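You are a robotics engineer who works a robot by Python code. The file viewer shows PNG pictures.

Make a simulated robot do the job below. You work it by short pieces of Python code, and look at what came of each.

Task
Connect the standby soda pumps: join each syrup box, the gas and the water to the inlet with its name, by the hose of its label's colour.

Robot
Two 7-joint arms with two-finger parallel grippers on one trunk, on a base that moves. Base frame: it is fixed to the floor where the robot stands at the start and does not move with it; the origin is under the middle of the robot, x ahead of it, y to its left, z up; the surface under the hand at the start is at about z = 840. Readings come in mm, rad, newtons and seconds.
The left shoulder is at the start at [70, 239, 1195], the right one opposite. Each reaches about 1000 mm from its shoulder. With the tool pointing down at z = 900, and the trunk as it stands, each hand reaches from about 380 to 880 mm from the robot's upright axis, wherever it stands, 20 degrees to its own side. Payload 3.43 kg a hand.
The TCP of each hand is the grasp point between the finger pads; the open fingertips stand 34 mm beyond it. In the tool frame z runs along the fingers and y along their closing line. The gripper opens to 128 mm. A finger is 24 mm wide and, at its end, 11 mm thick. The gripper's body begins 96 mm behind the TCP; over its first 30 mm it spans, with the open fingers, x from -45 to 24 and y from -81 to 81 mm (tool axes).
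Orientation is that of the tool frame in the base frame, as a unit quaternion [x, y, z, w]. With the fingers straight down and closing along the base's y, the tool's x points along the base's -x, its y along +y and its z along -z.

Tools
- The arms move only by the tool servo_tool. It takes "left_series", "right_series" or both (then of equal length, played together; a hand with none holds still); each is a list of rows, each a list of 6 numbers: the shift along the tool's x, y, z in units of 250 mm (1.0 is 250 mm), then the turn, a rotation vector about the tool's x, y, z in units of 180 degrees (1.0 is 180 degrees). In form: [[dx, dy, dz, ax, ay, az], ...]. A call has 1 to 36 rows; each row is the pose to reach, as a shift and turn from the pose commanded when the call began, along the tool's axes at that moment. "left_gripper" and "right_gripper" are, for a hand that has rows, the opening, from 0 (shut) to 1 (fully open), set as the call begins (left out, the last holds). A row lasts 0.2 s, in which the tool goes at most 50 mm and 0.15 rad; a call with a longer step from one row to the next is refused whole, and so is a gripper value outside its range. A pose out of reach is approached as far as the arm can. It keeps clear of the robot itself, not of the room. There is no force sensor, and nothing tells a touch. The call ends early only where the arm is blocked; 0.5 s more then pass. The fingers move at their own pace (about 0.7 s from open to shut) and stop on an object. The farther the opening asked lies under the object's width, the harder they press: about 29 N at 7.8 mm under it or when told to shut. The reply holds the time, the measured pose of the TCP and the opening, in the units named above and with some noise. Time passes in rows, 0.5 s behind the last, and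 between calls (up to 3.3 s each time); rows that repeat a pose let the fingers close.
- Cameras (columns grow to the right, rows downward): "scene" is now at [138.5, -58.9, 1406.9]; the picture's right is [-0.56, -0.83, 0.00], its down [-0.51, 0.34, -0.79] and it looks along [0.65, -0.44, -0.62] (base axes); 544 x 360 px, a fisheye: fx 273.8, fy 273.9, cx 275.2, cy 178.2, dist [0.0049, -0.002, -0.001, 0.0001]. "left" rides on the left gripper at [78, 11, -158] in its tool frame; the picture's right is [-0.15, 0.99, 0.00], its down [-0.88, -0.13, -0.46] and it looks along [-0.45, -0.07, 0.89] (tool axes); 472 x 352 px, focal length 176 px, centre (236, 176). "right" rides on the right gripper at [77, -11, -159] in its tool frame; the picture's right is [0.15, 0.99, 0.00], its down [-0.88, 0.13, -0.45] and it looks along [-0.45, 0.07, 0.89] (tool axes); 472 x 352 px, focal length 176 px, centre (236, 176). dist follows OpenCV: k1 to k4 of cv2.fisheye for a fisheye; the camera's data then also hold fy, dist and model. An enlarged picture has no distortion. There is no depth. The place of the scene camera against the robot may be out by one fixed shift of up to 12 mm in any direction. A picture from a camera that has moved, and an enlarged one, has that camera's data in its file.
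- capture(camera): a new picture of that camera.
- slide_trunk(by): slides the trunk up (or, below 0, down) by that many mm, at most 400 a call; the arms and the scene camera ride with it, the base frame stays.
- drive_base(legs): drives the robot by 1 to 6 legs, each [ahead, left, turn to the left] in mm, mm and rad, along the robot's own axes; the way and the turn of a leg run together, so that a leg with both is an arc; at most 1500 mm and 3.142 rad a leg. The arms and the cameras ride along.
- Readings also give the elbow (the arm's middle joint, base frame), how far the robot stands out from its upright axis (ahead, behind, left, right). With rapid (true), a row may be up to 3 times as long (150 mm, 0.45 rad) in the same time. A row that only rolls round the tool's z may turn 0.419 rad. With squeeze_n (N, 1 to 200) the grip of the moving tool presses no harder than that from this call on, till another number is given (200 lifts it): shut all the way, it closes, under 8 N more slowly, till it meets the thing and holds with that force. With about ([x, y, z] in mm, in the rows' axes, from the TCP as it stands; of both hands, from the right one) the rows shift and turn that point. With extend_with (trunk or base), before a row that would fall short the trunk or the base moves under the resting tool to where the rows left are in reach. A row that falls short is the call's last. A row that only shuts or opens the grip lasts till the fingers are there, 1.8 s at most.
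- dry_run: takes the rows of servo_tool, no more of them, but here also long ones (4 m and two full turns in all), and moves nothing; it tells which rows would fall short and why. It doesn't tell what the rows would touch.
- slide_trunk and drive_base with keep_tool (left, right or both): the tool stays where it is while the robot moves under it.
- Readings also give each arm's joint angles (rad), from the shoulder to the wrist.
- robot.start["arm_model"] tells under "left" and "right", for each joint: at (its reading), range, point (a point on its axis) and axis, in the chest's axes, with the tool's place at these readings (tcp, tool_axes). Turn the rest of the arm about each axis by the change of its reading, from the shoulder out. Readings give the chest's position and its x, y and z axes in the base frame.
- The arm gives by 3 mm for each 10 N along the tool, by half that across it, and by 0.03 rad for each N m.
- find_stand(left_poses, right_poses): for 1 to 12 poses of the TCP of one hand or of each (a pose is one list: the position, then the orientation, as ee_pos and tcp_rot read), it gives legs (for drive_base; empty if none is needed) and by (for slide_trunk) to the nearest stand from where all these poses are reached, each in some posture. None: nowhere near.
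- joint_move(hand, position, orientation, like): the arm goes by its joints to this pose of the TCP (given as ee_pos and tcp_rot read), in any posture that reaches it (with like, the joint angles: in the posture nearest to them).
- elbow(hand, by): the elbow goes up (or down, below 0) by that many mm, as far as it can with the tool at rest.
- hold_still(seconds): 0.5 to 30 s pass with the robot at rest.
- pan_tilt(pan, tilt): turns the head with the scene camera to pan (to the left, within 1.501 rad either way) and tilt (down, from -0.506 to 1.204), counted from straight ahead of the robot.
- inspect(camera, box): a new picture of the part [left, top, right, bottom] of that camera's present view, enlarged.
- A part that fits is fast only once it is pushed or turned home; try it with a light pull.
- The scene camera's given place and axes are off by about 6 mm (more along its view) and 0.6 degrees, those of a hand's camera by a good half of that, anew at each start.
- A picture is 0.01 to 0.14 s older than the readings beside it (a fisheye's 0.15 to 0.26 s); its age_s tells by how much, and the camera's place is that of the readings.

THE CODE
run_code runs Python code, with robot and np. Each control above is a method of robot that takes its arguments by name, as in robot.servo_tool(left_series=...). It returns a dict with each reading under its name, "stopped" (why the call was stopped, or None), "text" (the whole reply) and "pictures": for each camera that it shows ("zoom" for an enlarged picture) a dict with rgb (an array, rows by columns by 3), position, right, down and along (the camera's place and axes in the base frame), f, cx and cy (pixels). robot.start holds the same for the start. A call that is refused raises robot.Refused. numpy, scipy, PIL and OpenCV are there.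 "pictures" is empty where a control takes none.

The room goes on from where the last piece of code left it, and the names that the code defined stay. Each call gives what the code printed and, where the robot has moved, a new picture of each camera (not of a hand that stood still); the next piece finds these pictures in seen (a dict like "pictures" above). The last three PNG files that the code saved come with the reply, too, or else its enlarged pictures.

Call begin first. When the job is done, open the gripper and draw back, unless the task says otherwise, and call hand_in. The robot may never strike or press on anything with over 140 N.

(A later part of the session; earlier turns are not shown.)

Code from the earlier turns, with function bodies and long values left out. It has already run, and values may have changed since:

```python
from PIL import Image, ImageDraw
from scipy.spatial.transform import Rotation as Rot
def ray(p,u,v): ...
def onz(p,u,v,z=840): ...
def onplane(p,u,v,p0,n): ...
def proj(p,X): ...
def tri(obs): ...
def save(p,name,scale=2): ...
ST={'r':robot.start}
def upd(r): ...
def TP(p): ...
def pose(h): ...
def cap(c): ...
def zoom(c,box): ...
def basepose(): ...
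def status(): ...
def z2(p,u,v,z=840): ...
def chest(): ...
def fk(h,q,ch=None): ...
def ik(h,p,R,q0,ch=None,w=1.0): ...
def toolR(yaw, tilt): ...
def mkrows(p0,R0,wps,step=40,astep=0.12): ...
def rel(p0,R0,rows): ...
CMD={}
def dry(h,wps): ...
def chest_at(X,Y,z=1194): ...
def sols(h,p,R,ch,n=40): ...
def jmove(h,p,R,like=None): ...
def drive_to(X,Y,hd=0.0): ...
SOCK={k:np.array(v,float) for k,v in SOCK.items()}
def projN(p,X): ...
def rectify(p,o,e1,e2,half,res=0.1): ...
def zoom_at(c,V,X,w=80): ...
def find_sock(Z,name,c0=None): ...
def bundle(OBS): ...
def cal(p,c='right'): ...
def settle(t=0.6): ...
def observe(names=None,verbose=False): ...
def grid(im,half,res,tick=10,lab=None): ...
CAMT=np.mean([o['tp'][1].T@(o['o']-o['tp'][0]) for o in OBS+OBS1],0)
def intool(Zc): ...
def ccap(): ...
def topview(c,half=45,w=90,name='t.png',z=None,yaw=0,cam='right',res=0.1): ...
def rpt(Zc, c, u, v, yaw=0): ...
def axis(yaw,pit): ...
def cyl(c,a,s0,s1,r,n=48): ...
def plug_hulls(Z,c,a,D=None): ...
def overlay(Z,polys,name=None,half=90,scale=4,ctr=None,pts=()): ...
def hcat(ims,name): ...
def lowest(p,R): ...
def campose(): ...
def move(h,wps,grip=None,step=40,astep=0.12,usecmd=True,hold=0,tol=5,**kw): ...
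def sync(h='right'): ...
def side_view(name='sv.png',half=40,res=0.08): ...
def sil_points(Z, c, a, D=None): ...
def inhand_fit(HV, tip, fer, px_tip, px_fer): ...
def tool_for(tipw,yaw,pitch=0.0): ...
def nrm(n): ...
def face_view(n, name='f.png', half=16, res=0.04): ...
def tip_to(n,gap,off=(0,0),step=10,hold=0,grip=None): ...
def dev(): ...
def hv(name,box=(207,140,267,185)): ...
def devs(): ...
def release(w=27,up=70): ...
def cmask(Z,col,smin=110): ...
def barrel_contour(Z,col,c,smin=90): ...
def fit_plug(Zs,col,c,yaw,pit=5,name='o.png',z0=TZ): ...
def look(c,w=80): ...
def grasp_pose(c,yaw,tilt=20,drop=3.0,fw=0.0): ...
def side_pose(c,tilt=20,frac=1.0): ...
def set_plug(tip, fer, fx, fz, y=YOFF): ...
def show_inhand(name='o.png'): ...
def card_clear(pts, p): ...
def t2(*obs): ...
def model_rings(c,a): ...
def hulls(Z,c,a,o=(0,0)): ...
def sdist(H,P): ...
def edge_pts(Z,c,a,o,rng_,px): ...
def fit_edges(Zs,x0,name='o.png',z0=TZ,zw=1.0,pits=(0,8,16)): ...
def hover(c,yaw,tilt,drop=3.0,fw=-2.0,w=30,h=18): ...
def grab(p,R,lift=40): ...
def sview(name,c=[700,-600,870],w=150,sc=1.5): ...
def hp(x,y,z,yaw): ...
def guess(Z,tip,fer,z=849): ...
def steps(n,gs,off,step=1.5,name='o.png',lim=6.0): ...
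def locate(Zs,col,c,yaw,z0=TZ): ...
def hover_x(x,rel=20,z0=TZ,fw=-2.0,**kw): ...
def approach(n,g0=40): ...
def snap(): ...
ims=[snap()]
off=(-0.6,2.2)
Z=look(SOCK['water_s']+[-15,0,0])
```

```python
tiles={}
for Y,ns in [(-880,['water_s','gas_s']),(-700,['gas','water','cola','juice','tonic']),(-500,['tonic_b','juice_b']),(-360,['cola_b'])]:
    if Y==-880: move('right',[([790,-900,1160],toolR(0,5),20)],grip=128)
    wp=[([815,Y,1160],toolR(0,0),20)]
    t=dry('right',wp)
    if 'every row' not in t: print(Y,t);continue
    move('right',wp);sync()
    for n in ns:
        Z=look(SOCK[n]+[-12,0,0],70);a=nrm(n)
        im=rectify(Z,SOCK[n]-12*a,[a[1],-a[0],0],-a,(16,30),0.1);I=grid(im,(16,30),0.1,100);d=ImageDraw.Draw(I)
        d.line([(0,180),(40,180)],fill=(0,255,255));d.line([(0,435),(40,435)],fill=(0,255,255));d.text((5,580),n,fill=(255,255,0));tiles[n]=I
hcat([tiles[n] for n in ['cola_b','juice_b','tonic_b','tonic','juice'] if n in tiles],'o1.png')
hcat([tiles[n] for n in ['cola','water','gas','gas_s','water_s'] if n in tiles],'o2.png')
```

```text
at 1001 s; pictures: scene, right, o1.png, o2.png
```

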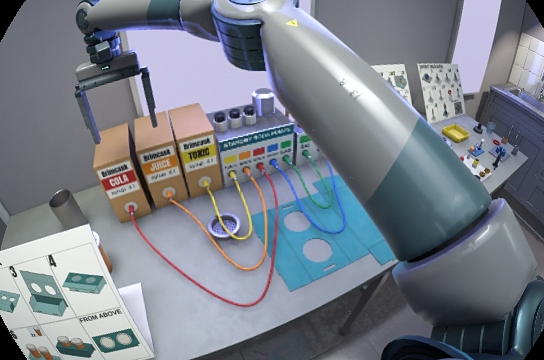

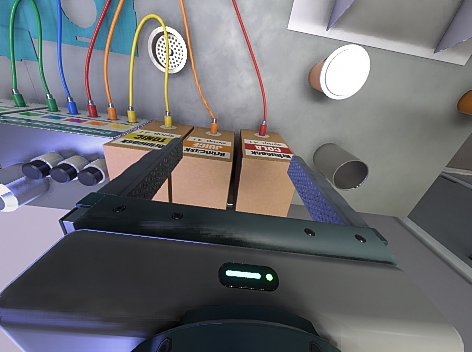

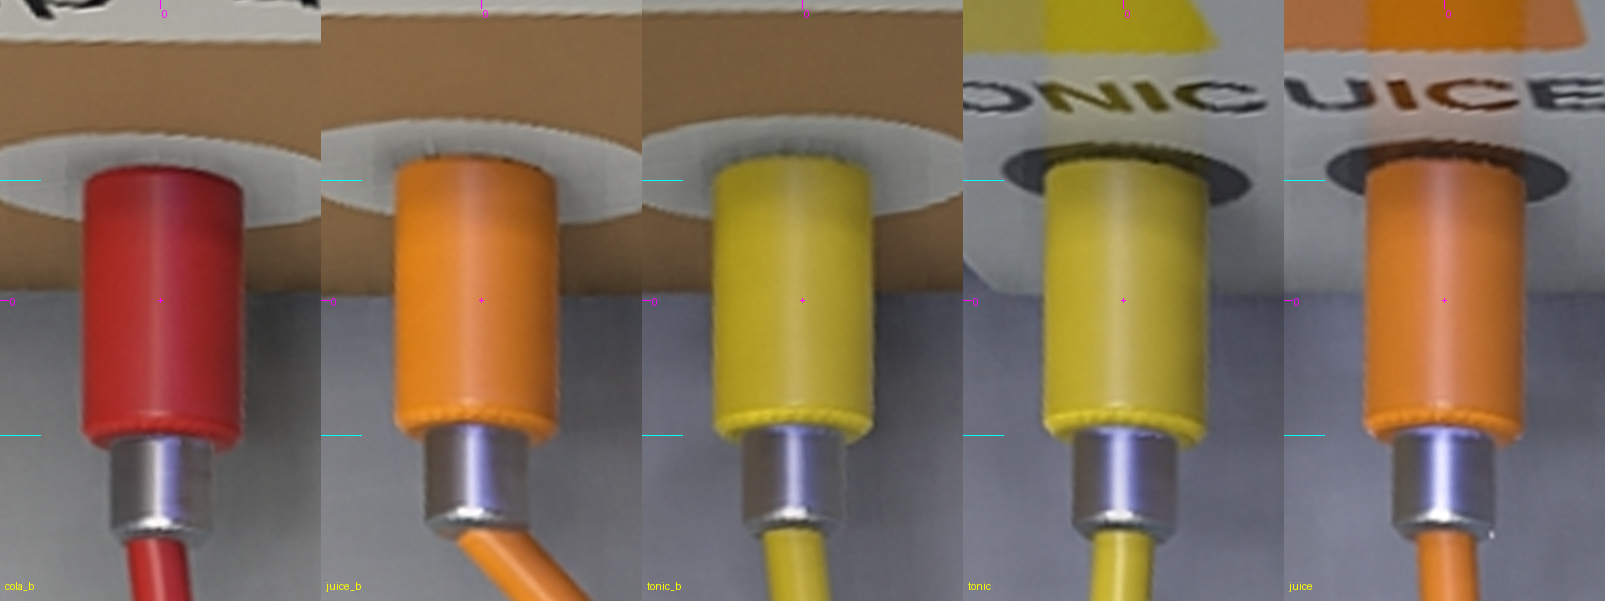

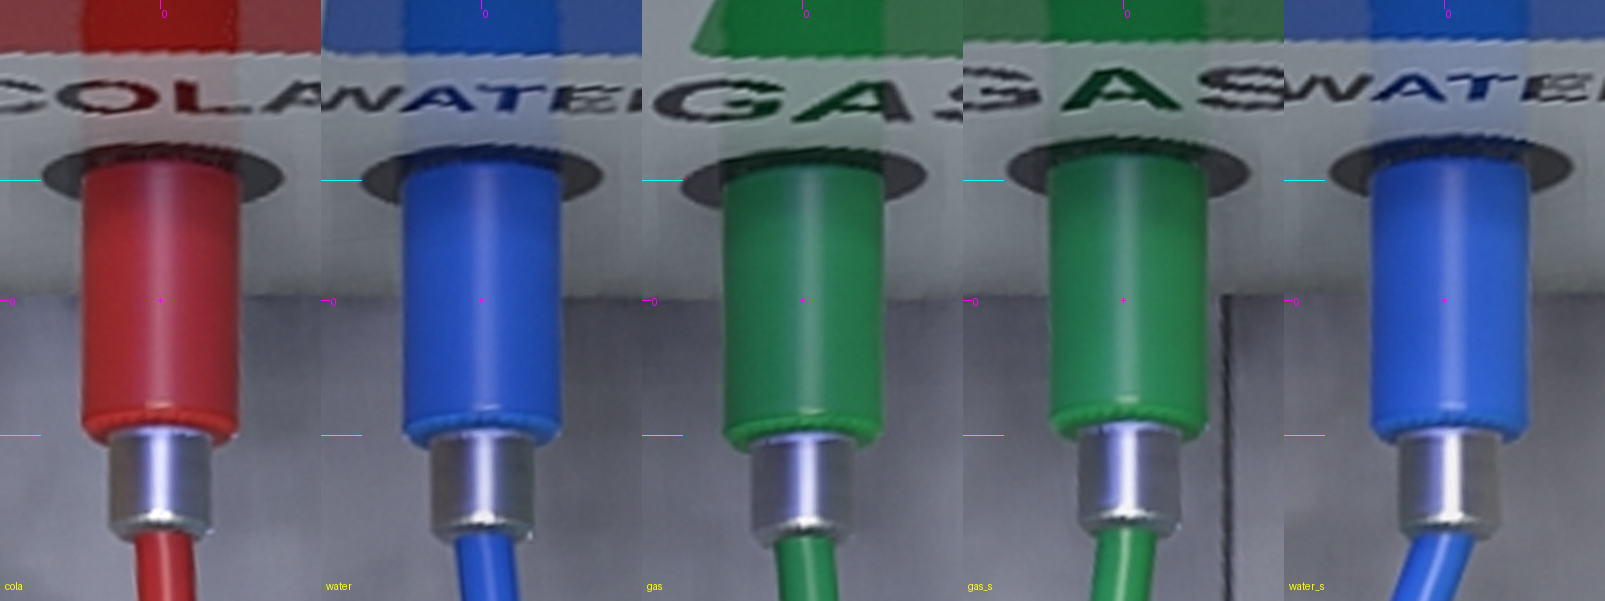

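```python
def gapview(ns,name):
    out=[]
    for n in ns:
        Z=look(SOCK[n]+[-8,0,0],50);a=nrm(n)
        im=rectify(Z,SOCK[n]-12*a,[a[1],-a[0],0],-a,(16,26),0.05);I=grid(im,(16,26),0.05,2);out.append(I)
    hcat(out,name)
move('right',[([800,-880,1160],toolR(0,0),30),([830,-878,1020],toolR(0,0),15)]);sync()
gapview(['gas_s','water_s'],'o1.png')
```

```text
at 1008 s; pictures: scene, right, o1.png
```

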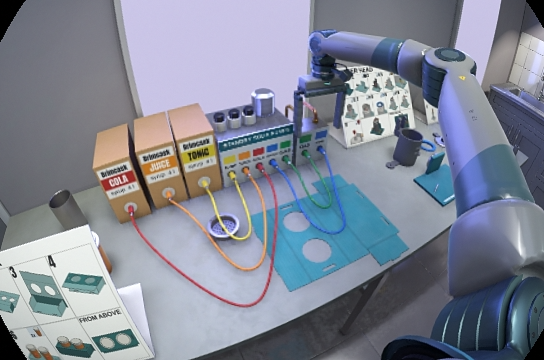

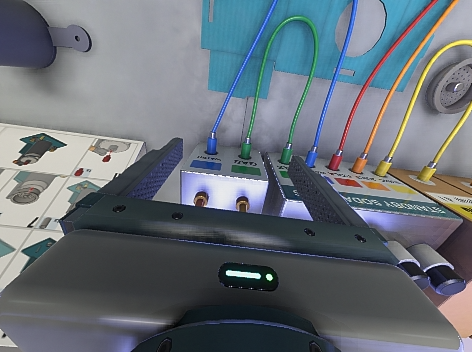

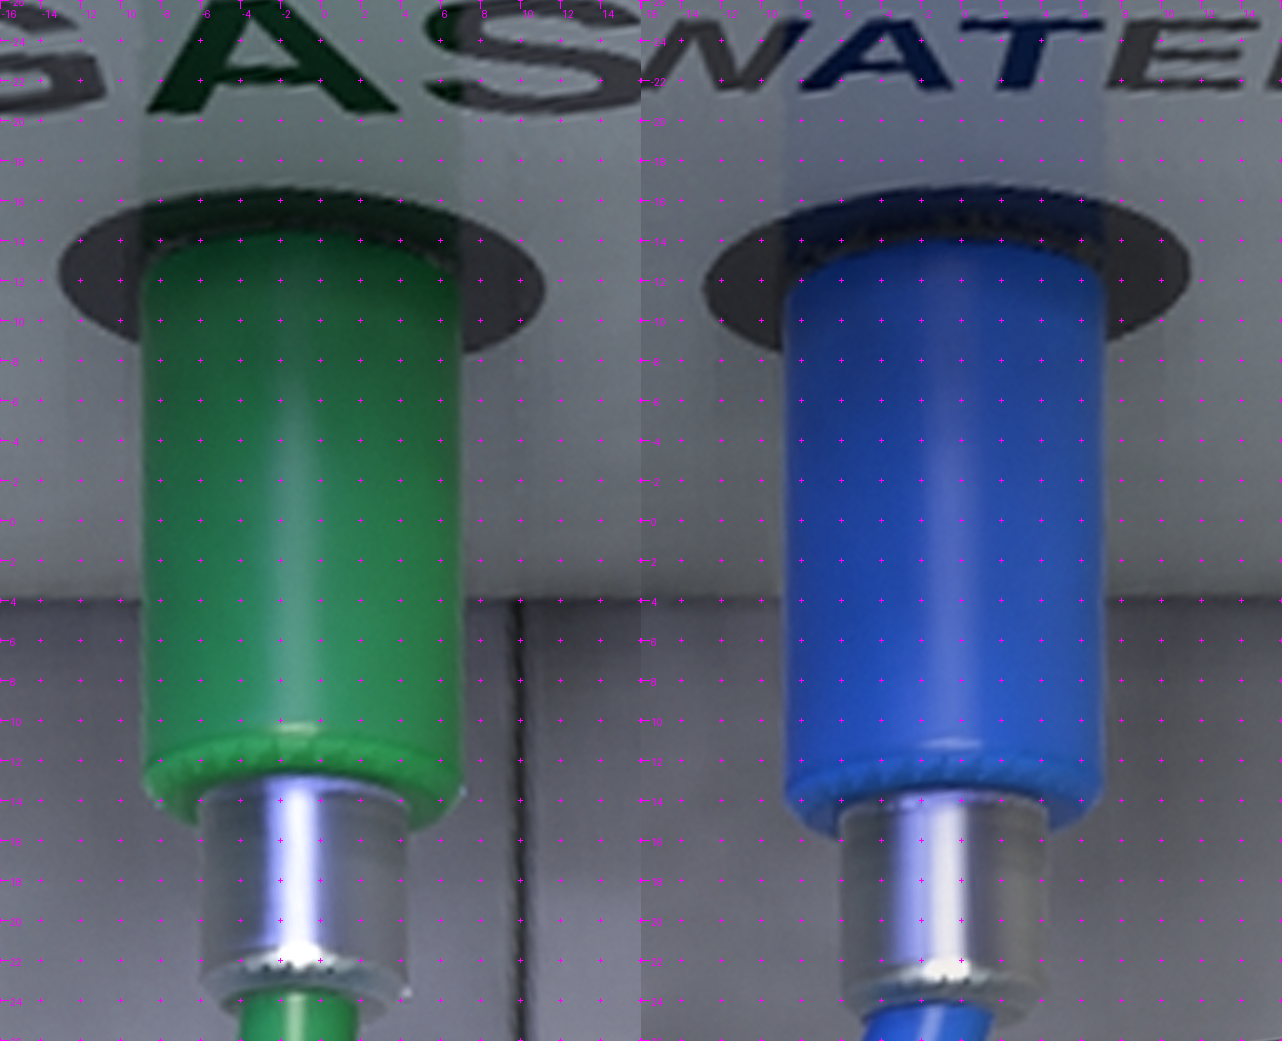

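```python
cb=SOCK['water_s']-13.3*nrm('water_s')
p,R=grasp_pose(cb,0.9,18,drop=5.5,fw=-2.0)
move('right',[(p+[-25,0,70],R,15)],grip=26,hold=2);sync()
move('right',[(p+[-3,0,25],R,8),(p,R,5)]);sync();move('right',[(p,R,5)]);settle();print(dev())
save(zoom('right',[202,130,272,182]),'h0.png',2)
```

```text
[ 0.27  0.55 -0.69]
at 1015 s; pictures: scene, right, h0.png
```

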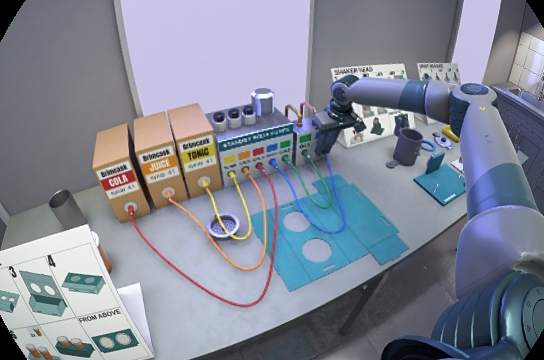

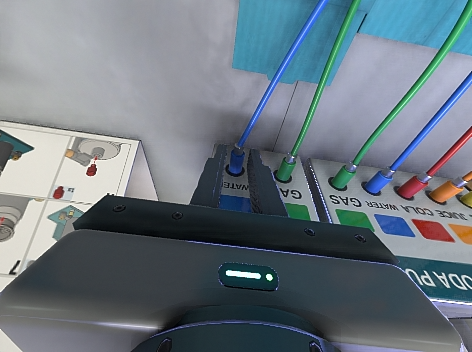

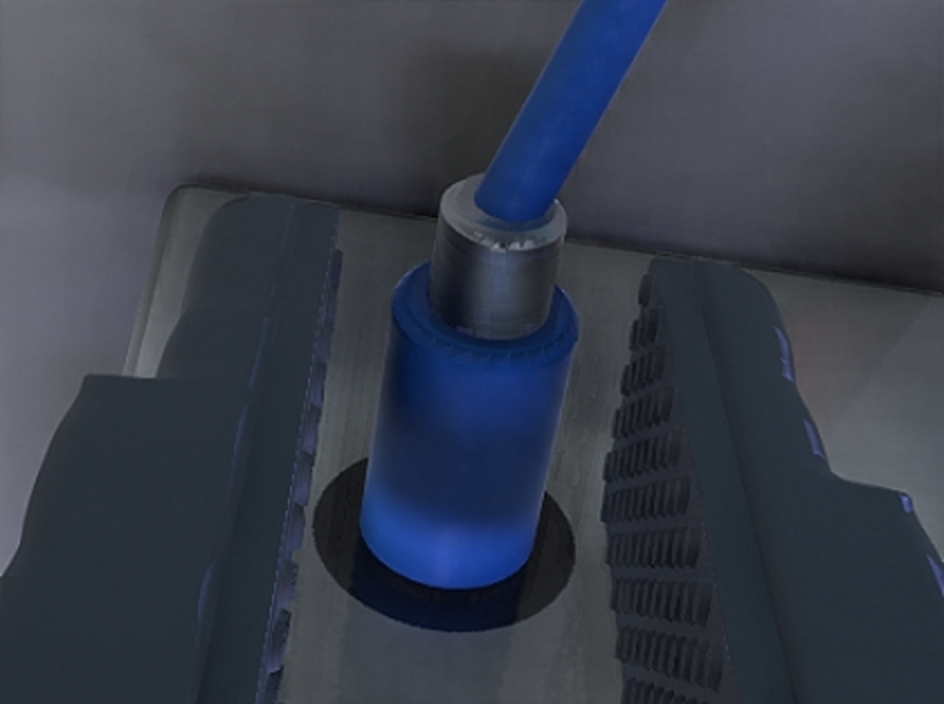

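```python
a=nrm('water_s');e1=np.array([a[1],-a[0],0]);p=p+0.3*e1
def tile():
    return Image.fromarray(zoom('right',[215,155,255,185])['rgb']).crop((60,60,380,352))
move('right',[(p,R)],grip=0,hold=4);settle(0.5);ims=[tile()];print(dev(),ST['r']['right_gripper_width'])
move('right',[(p+3*a,R,1)]);settle(0.5);ims.append(tile());print(dev())
q=p+4.5*a
move('right',[(q,R,1),(q+[0,0,1.2],R),(q+e1*0.8,R),(q-[0,0,1.2],R),(q-e1*0.8,R),(q,R)],tol=9);settle(0.5);ims.append(tile());print(dev())
move('right',[(p+6*a,R,1)],tol=9);settle(0.5);ims.append(tile());print(dev())
move('right',[(p+0.4*a,R,1.5)]);settle(0.5);ims.append(tile());print(dev())
hcat(ims,'o.png')
```

```text
[0.06 0.7  0.1 ] 14.8
[-2.67  0.48  0.48]
[-4.65  0.95 -0.44]
[-5.45  0.45 -0.26]
[-0.18  0.61  0.07]
at 1023 s; pictures: scene, right, o.png
```

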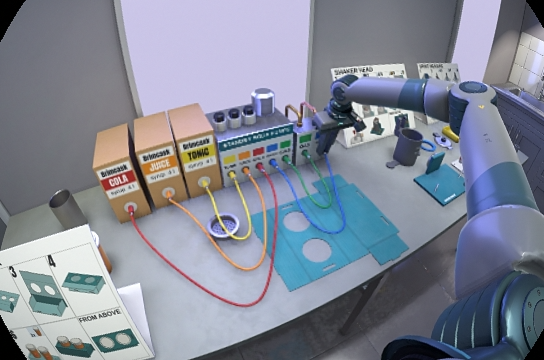

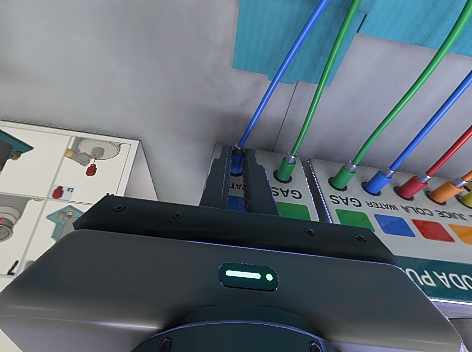

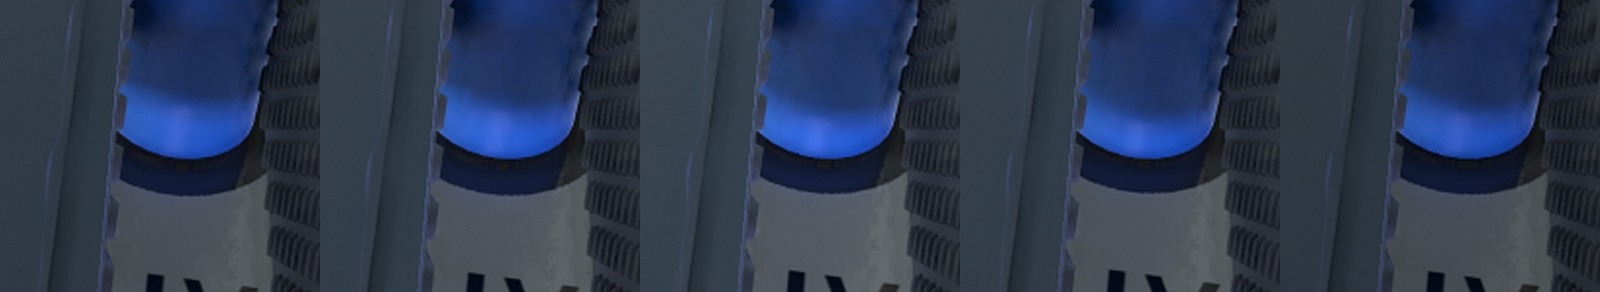

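```python
move('right',[(p-2.5*a,R,1)]);settle(0.5);ims=[tile()];print(dev())
move('right',[(p+3*a,R,1)]);settle(0.5);ims.append(tile());print(dev())
move('right',[(p+0.4*a,R,1)]);settle(0.5);ims.append(tile());print(dev())
hcat(ims,'o.png')
release();
move('right',[([830,-878,1020],toolR(0,0),15)]);sync()
move('right',[([830,-878,1020],toolR(0,0),15)],grip=128,hold=3);settle()
gapview(['gas_s','water_s'],'o1.png')
```

```text
[ 2.62  0.86 -0.39]
[-3.63  1.08 -0.33]
[-0.5   0.46 -0.2 ]
at 1036 s; pictures: scene, right, o.png, o1.png
```

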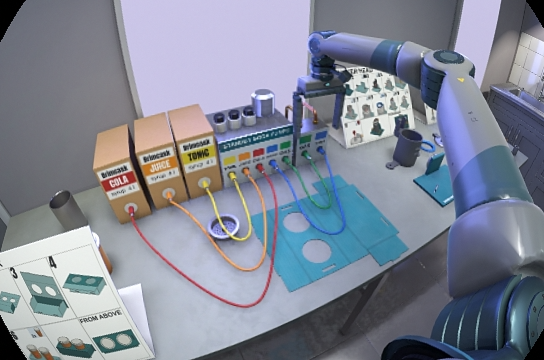

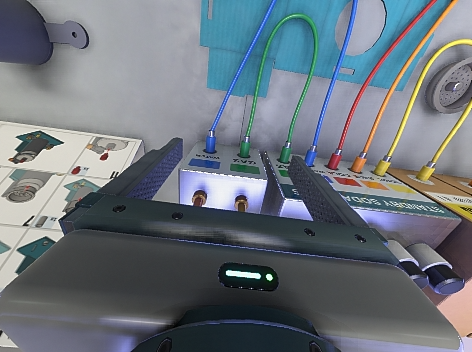

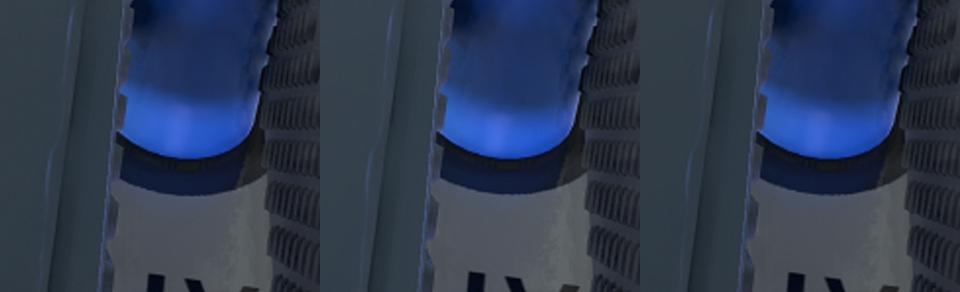

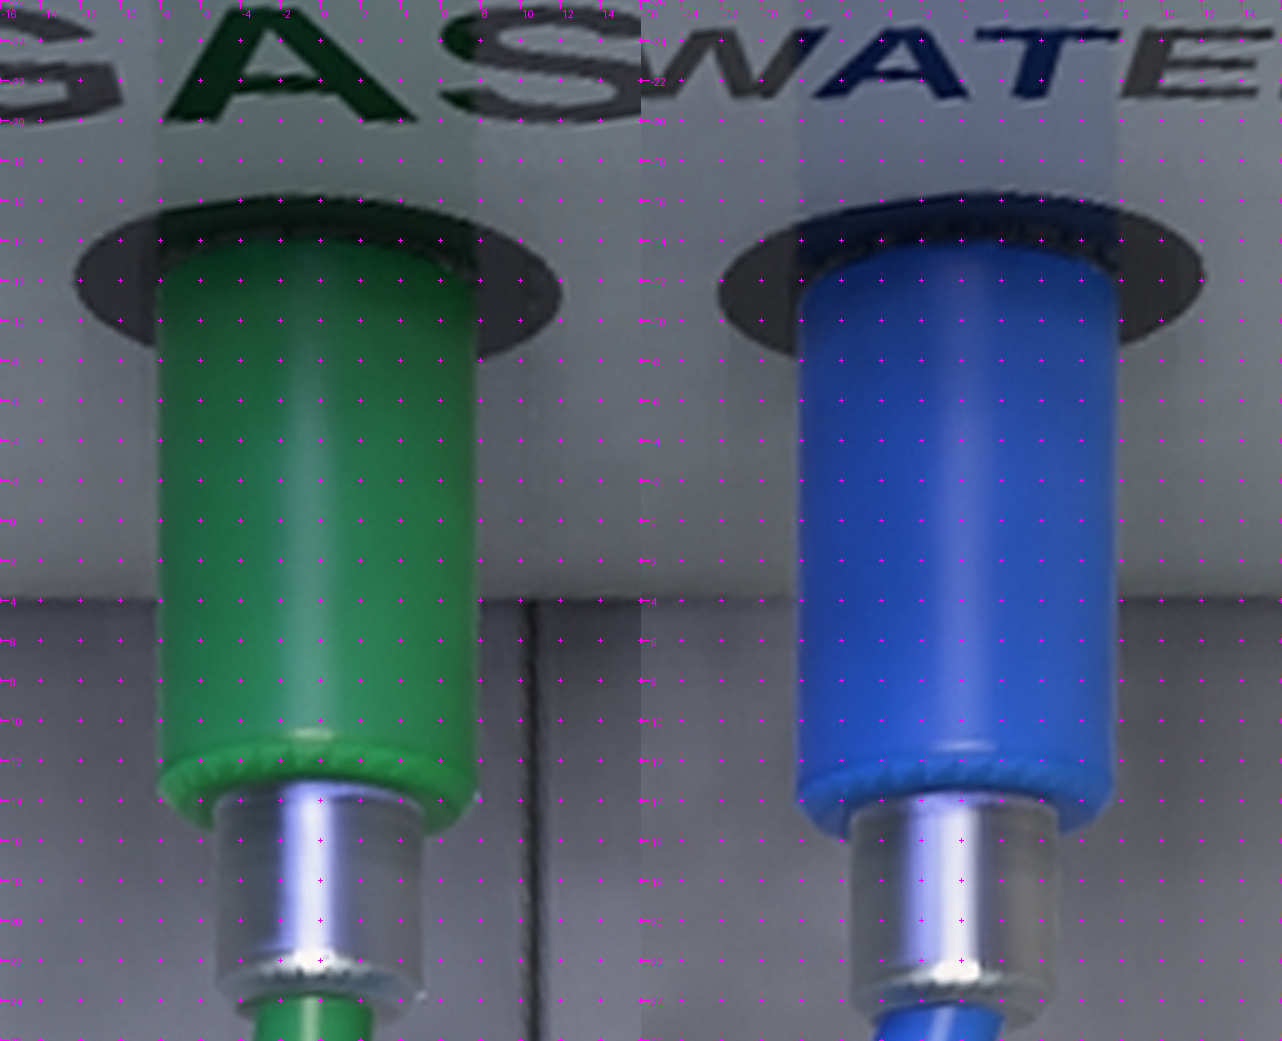

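```python
wp=[([770,-930,1020],toolR(45,20),20),([775,-975,945],toolR(80,40),15)]
p_,R_=wp[-1][:2];print('cam',np.array(p_)+R_@CAMT,'wrist',np.array(p_)-236*R_[:,2],'body ends',[np.array(p_)+R_@[24,s_*81,-110] for s_ in(-1,1)])
print(dry('right',wp))
```

```text
cam [  757.58 -1135.6   1016.48] wrist [  748.66 -1124.39  1125.79] body ends [array([  839.3 , -1076.8 ,  1013.84]), array([  679.76, -1048.67,  1013.84])]
every row is in reach
at 1036 s; pictures: scene
```

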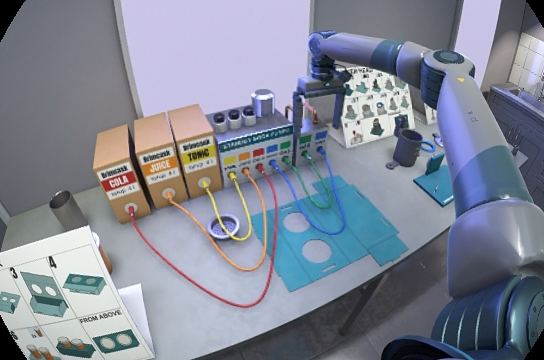

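```python
move('right',[([790,-900,1040],toolR(10,10),20)],grip=20,hold=2)
wp=[([770,-930,1020],toolR(45,20),20),([775,-960,965],toolR(72,42),15)]
move('right',wp,astep=0.08);sync()
out=[]
for n in ['gas_s','water_s']:
    Z=look(SOCK[n]+[-12,0,0],50);a_=nrm(n)
    im=rectify(Z,SOCK[n]-15*a_,-a_,[0,0,-1],(26,16),0.06);out.append(grid(im,(26,16),0.06,2))
o=Image.new('RGB',(out[0].width,out[0].height*2));o.paste(out[0],(0,0));o.paste(out[1],(0,out[0].height));o.save('o1.png');print(Z['position'])
```

```text
[  735.44 -1123.    1032.91]
at 1043 s; pictures: scene, right, o1.png
```

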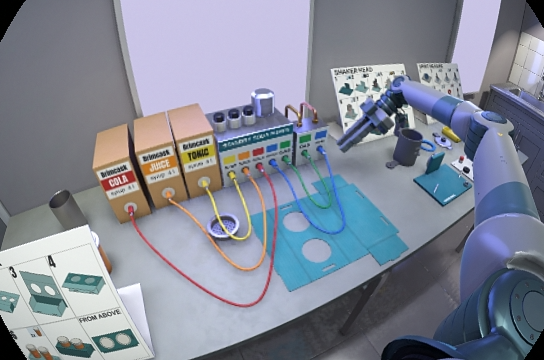

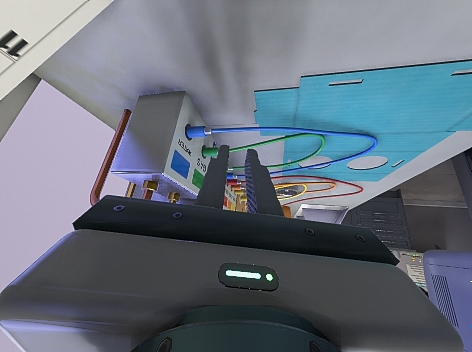

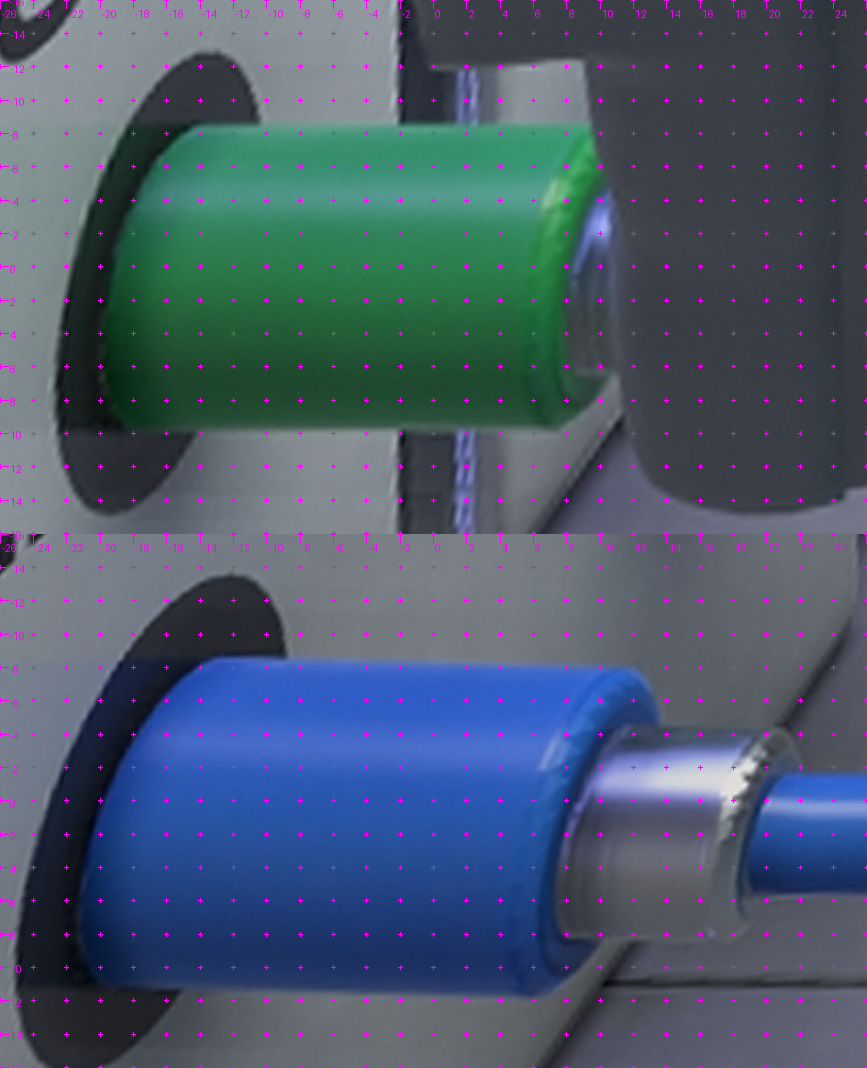

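```python
move('right',[([770,-930,1020],toolR(40,20),15),([790,-915,1000],toolR(1,18),15)],astep=0.1,grip=26);sync()
cb=SOCK['water_s']-13.2*nrm('water_s')-[0,0,0.3]
p,R=grasp_pose(cb,0.9,18,drop=5.5,fw=-2.0)
move('right',[(p+[-3,0,25],R,10),(p,R,5)]);sync();move('right',[(p,R,5)]);settle();print(dev())
save(zoom('right',[202,130,272,182]),'h0.png',2)
```

```text
[-0.95  1.55 -1.54]
at 1051 s; pictures: scene, right, h0.png
```

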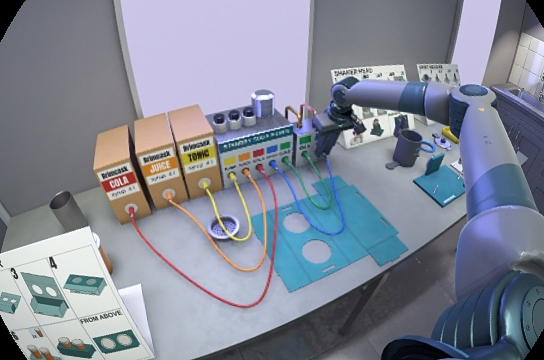

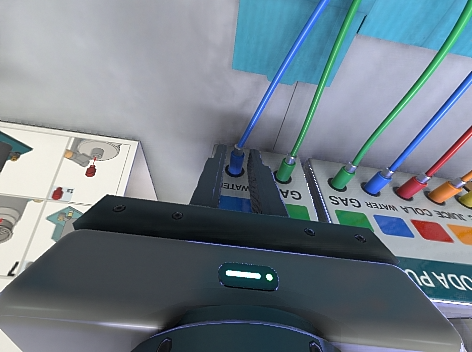

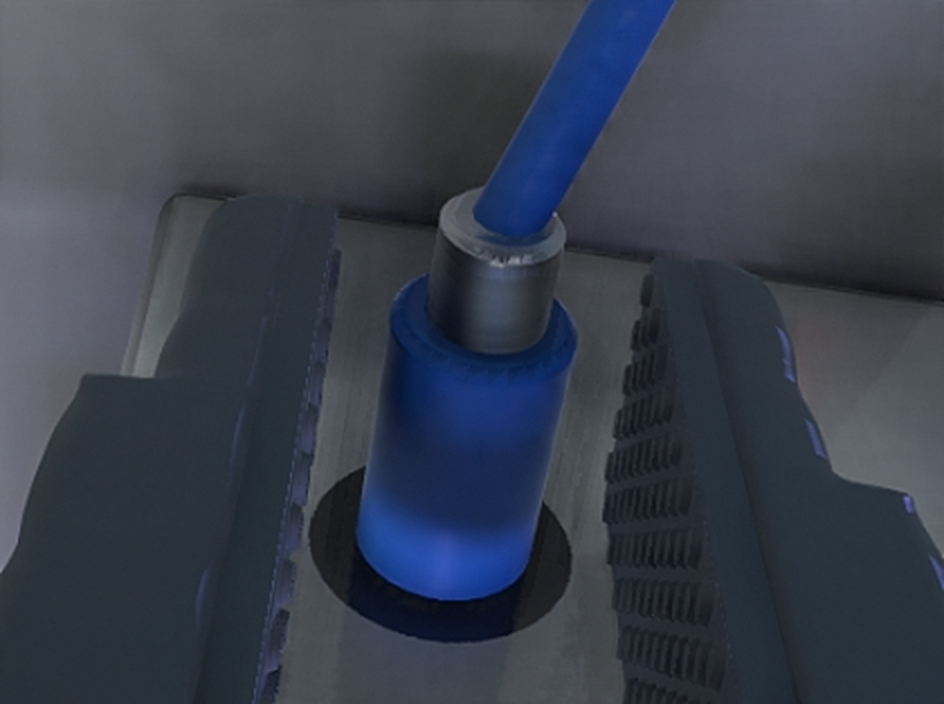

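```python
print(CMD['right'])
print(p,R,cb,SOCK['water_s'],nrm('water_s'))
print(dev())
```

```text
(array([ 839.56, -921.23,  915.39]), array([[-0.95, -0.02,  0.31],
       [-0.01,  1.  ,  0.  ],
       [-0.31, -0.  , -0.95]]))
[ 839.56 -921.23  915.39] [[-0.95 -0.02  0.31]
 [-0.01  1.    0.  ]
 [-0.31  0.   -0.95]] [ 852.04 -919.58  888.56] [ 865.24 -919.38  888.86] [1.   0.02 0.  ]
[-0.95  1.55 -1.54]
at 1051 s; pictures: none, as the robot has not moved
```

```python
a=nrm('water_s'); S=SOCK['water_s']
move('right',[(p,R)],grip=0,hold=5); settle(0.6)
print('closed',ST['r']['right_gripper_width'],dev())
def lev(d,push):
    Rr=Rot.from_rotvec(np.radians(d)*np.array([-a[1],a[0],0])).as_matrix()
    return S+Rr@(p-S)+push*a, Rr@R
for d,push in [(0.6,1.0),(1.2,2.0),(1.8,3.0),(1.8,4.0)]:
    pp,RR=lev(d,push)
    move('right',[(pp,RR)],hold=1); settle(0.5)
    print(d,push,ST['r']['right_gripper_width'],dev())
pp,RR=lev(1.5,0.5)
move('right',[(pp,RR)],hold=1); settle(0.5); print('neutral',dev())
```

```text
closed 14.6 [-1.    1.11 -2.03]
0.6 1.0 14.6 [-1.76  0.46 -1.05]
1.2 2.0 14.6 [-3.03  0.39 -0.19]
1.8 3.0 14.6 [-3.68  0.66  0.  ]
1.8 4.0 14.6 [-4.59  0.67  0.06]
neutral [-1.05  1.02 -0.73]
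at 1059 s; pictures: scene, right
```

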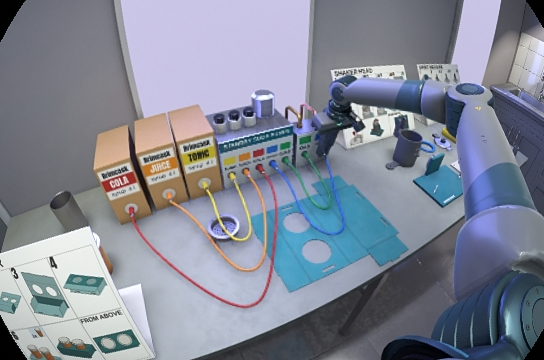

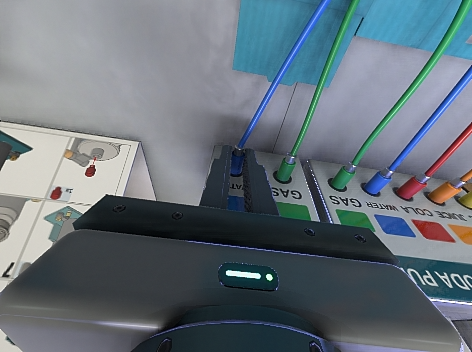

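```python
pp,RR=lev(1.5,-2.0)
move('right',[(pp,RR)],hold=1); settle(0.5); print('pull',dev())
pp,RR=lev(1.5,2.5)
move('right',[(pp,RR)],hold=1); settle(0.5); print('push',dev())
pp,RR=lev(1.5,0.6)
move('right',[(pp,RR)],hold=1); settle(0.5); print('neutral',dev())
release()
move('right',[([830,-878,1020],toolR(0,0),15)])
move('right',[CMD['right']],grip=128,hold=4); settle(0.8)
gapview(['gas_s','water_s'],'o1.png')
```

```text
pull [ 1.79 -0.02 -0.28]
push [-3.19  0.83 -0.04]
neutral [-1.32  0.51 -0.5 ]
at 1071 s; pictures: scene, right, o1.png
```

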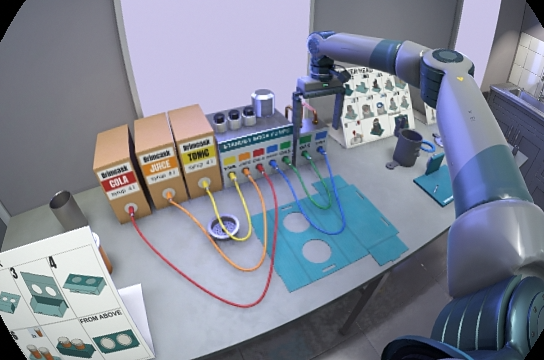

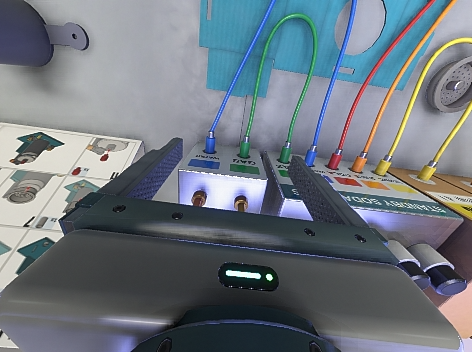

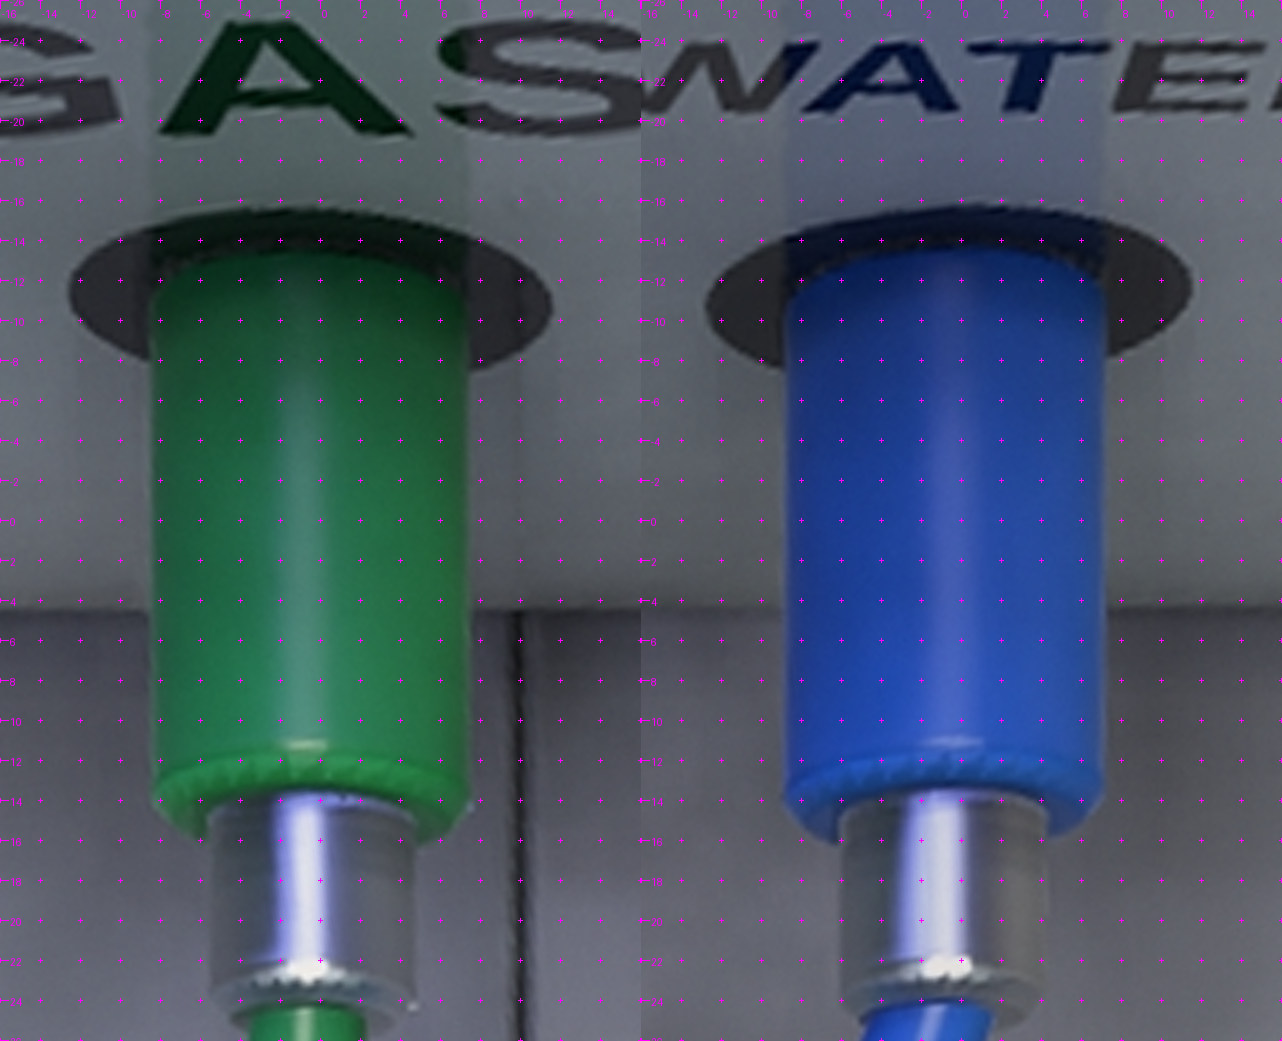

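```python
move('right',[([720,-850,1100],toolR(0,8),25),([600,-760,1260],toolR(0,15),30)],grip=128)
settle(2.0)
status()
z=robot.inspect(camera='scene',box=[85,85,365,320])
from PIL import Image
Image.fromarray(z['pictures']['zoom']['rgb']).save('final1.png')
z=robot.inspect(camera='scene',box=[210,115,345,205])
Image.fromarray(z['pictures']['zoom']['rgb']).save('final2.png')
```

```text
left [ 652.27   -7.18 1346.6 ] x [-1.0, -0.001, -0.0] z [0.0, -0.002, -1.0] w 127.9 q [2.485, 0.805, -1.986, 1.332, -1.035, 1.976, -2.641] elb [ 369.54  110.6  1434.6 ]
right [ 598.27 -759.34 1259.5 ] x [-0.967, 0.002, -0.254] z [0.254, -0.004, -0.967] w 127.9 q [2.499, 1.031, -1.885, 1.984, 1.977, -1.691, 0.932] elb [  330.57 -1009.04  1382.1 ]
base [97.136, -418.67, 0.013] chest z 1190.5 t 1076.3
at 1076 s; pictures: scene, right, final1.png, final2.png
```

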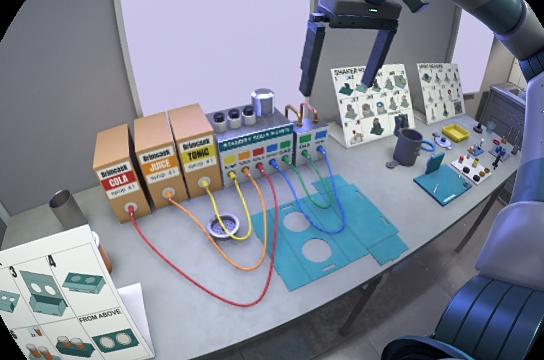

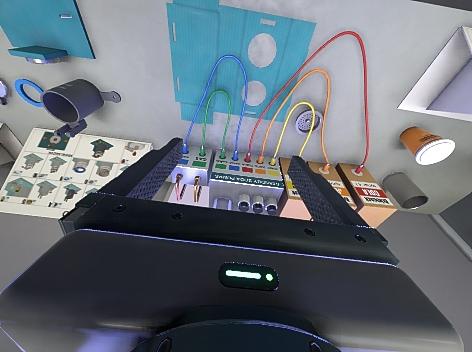

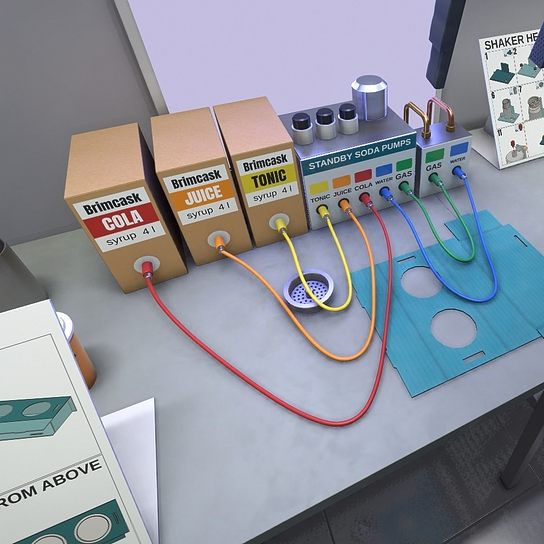

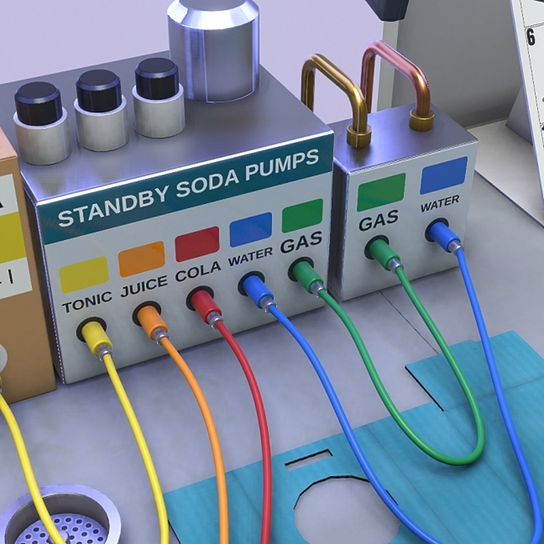

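Request:
hand_in()

```text
Handed in.
```

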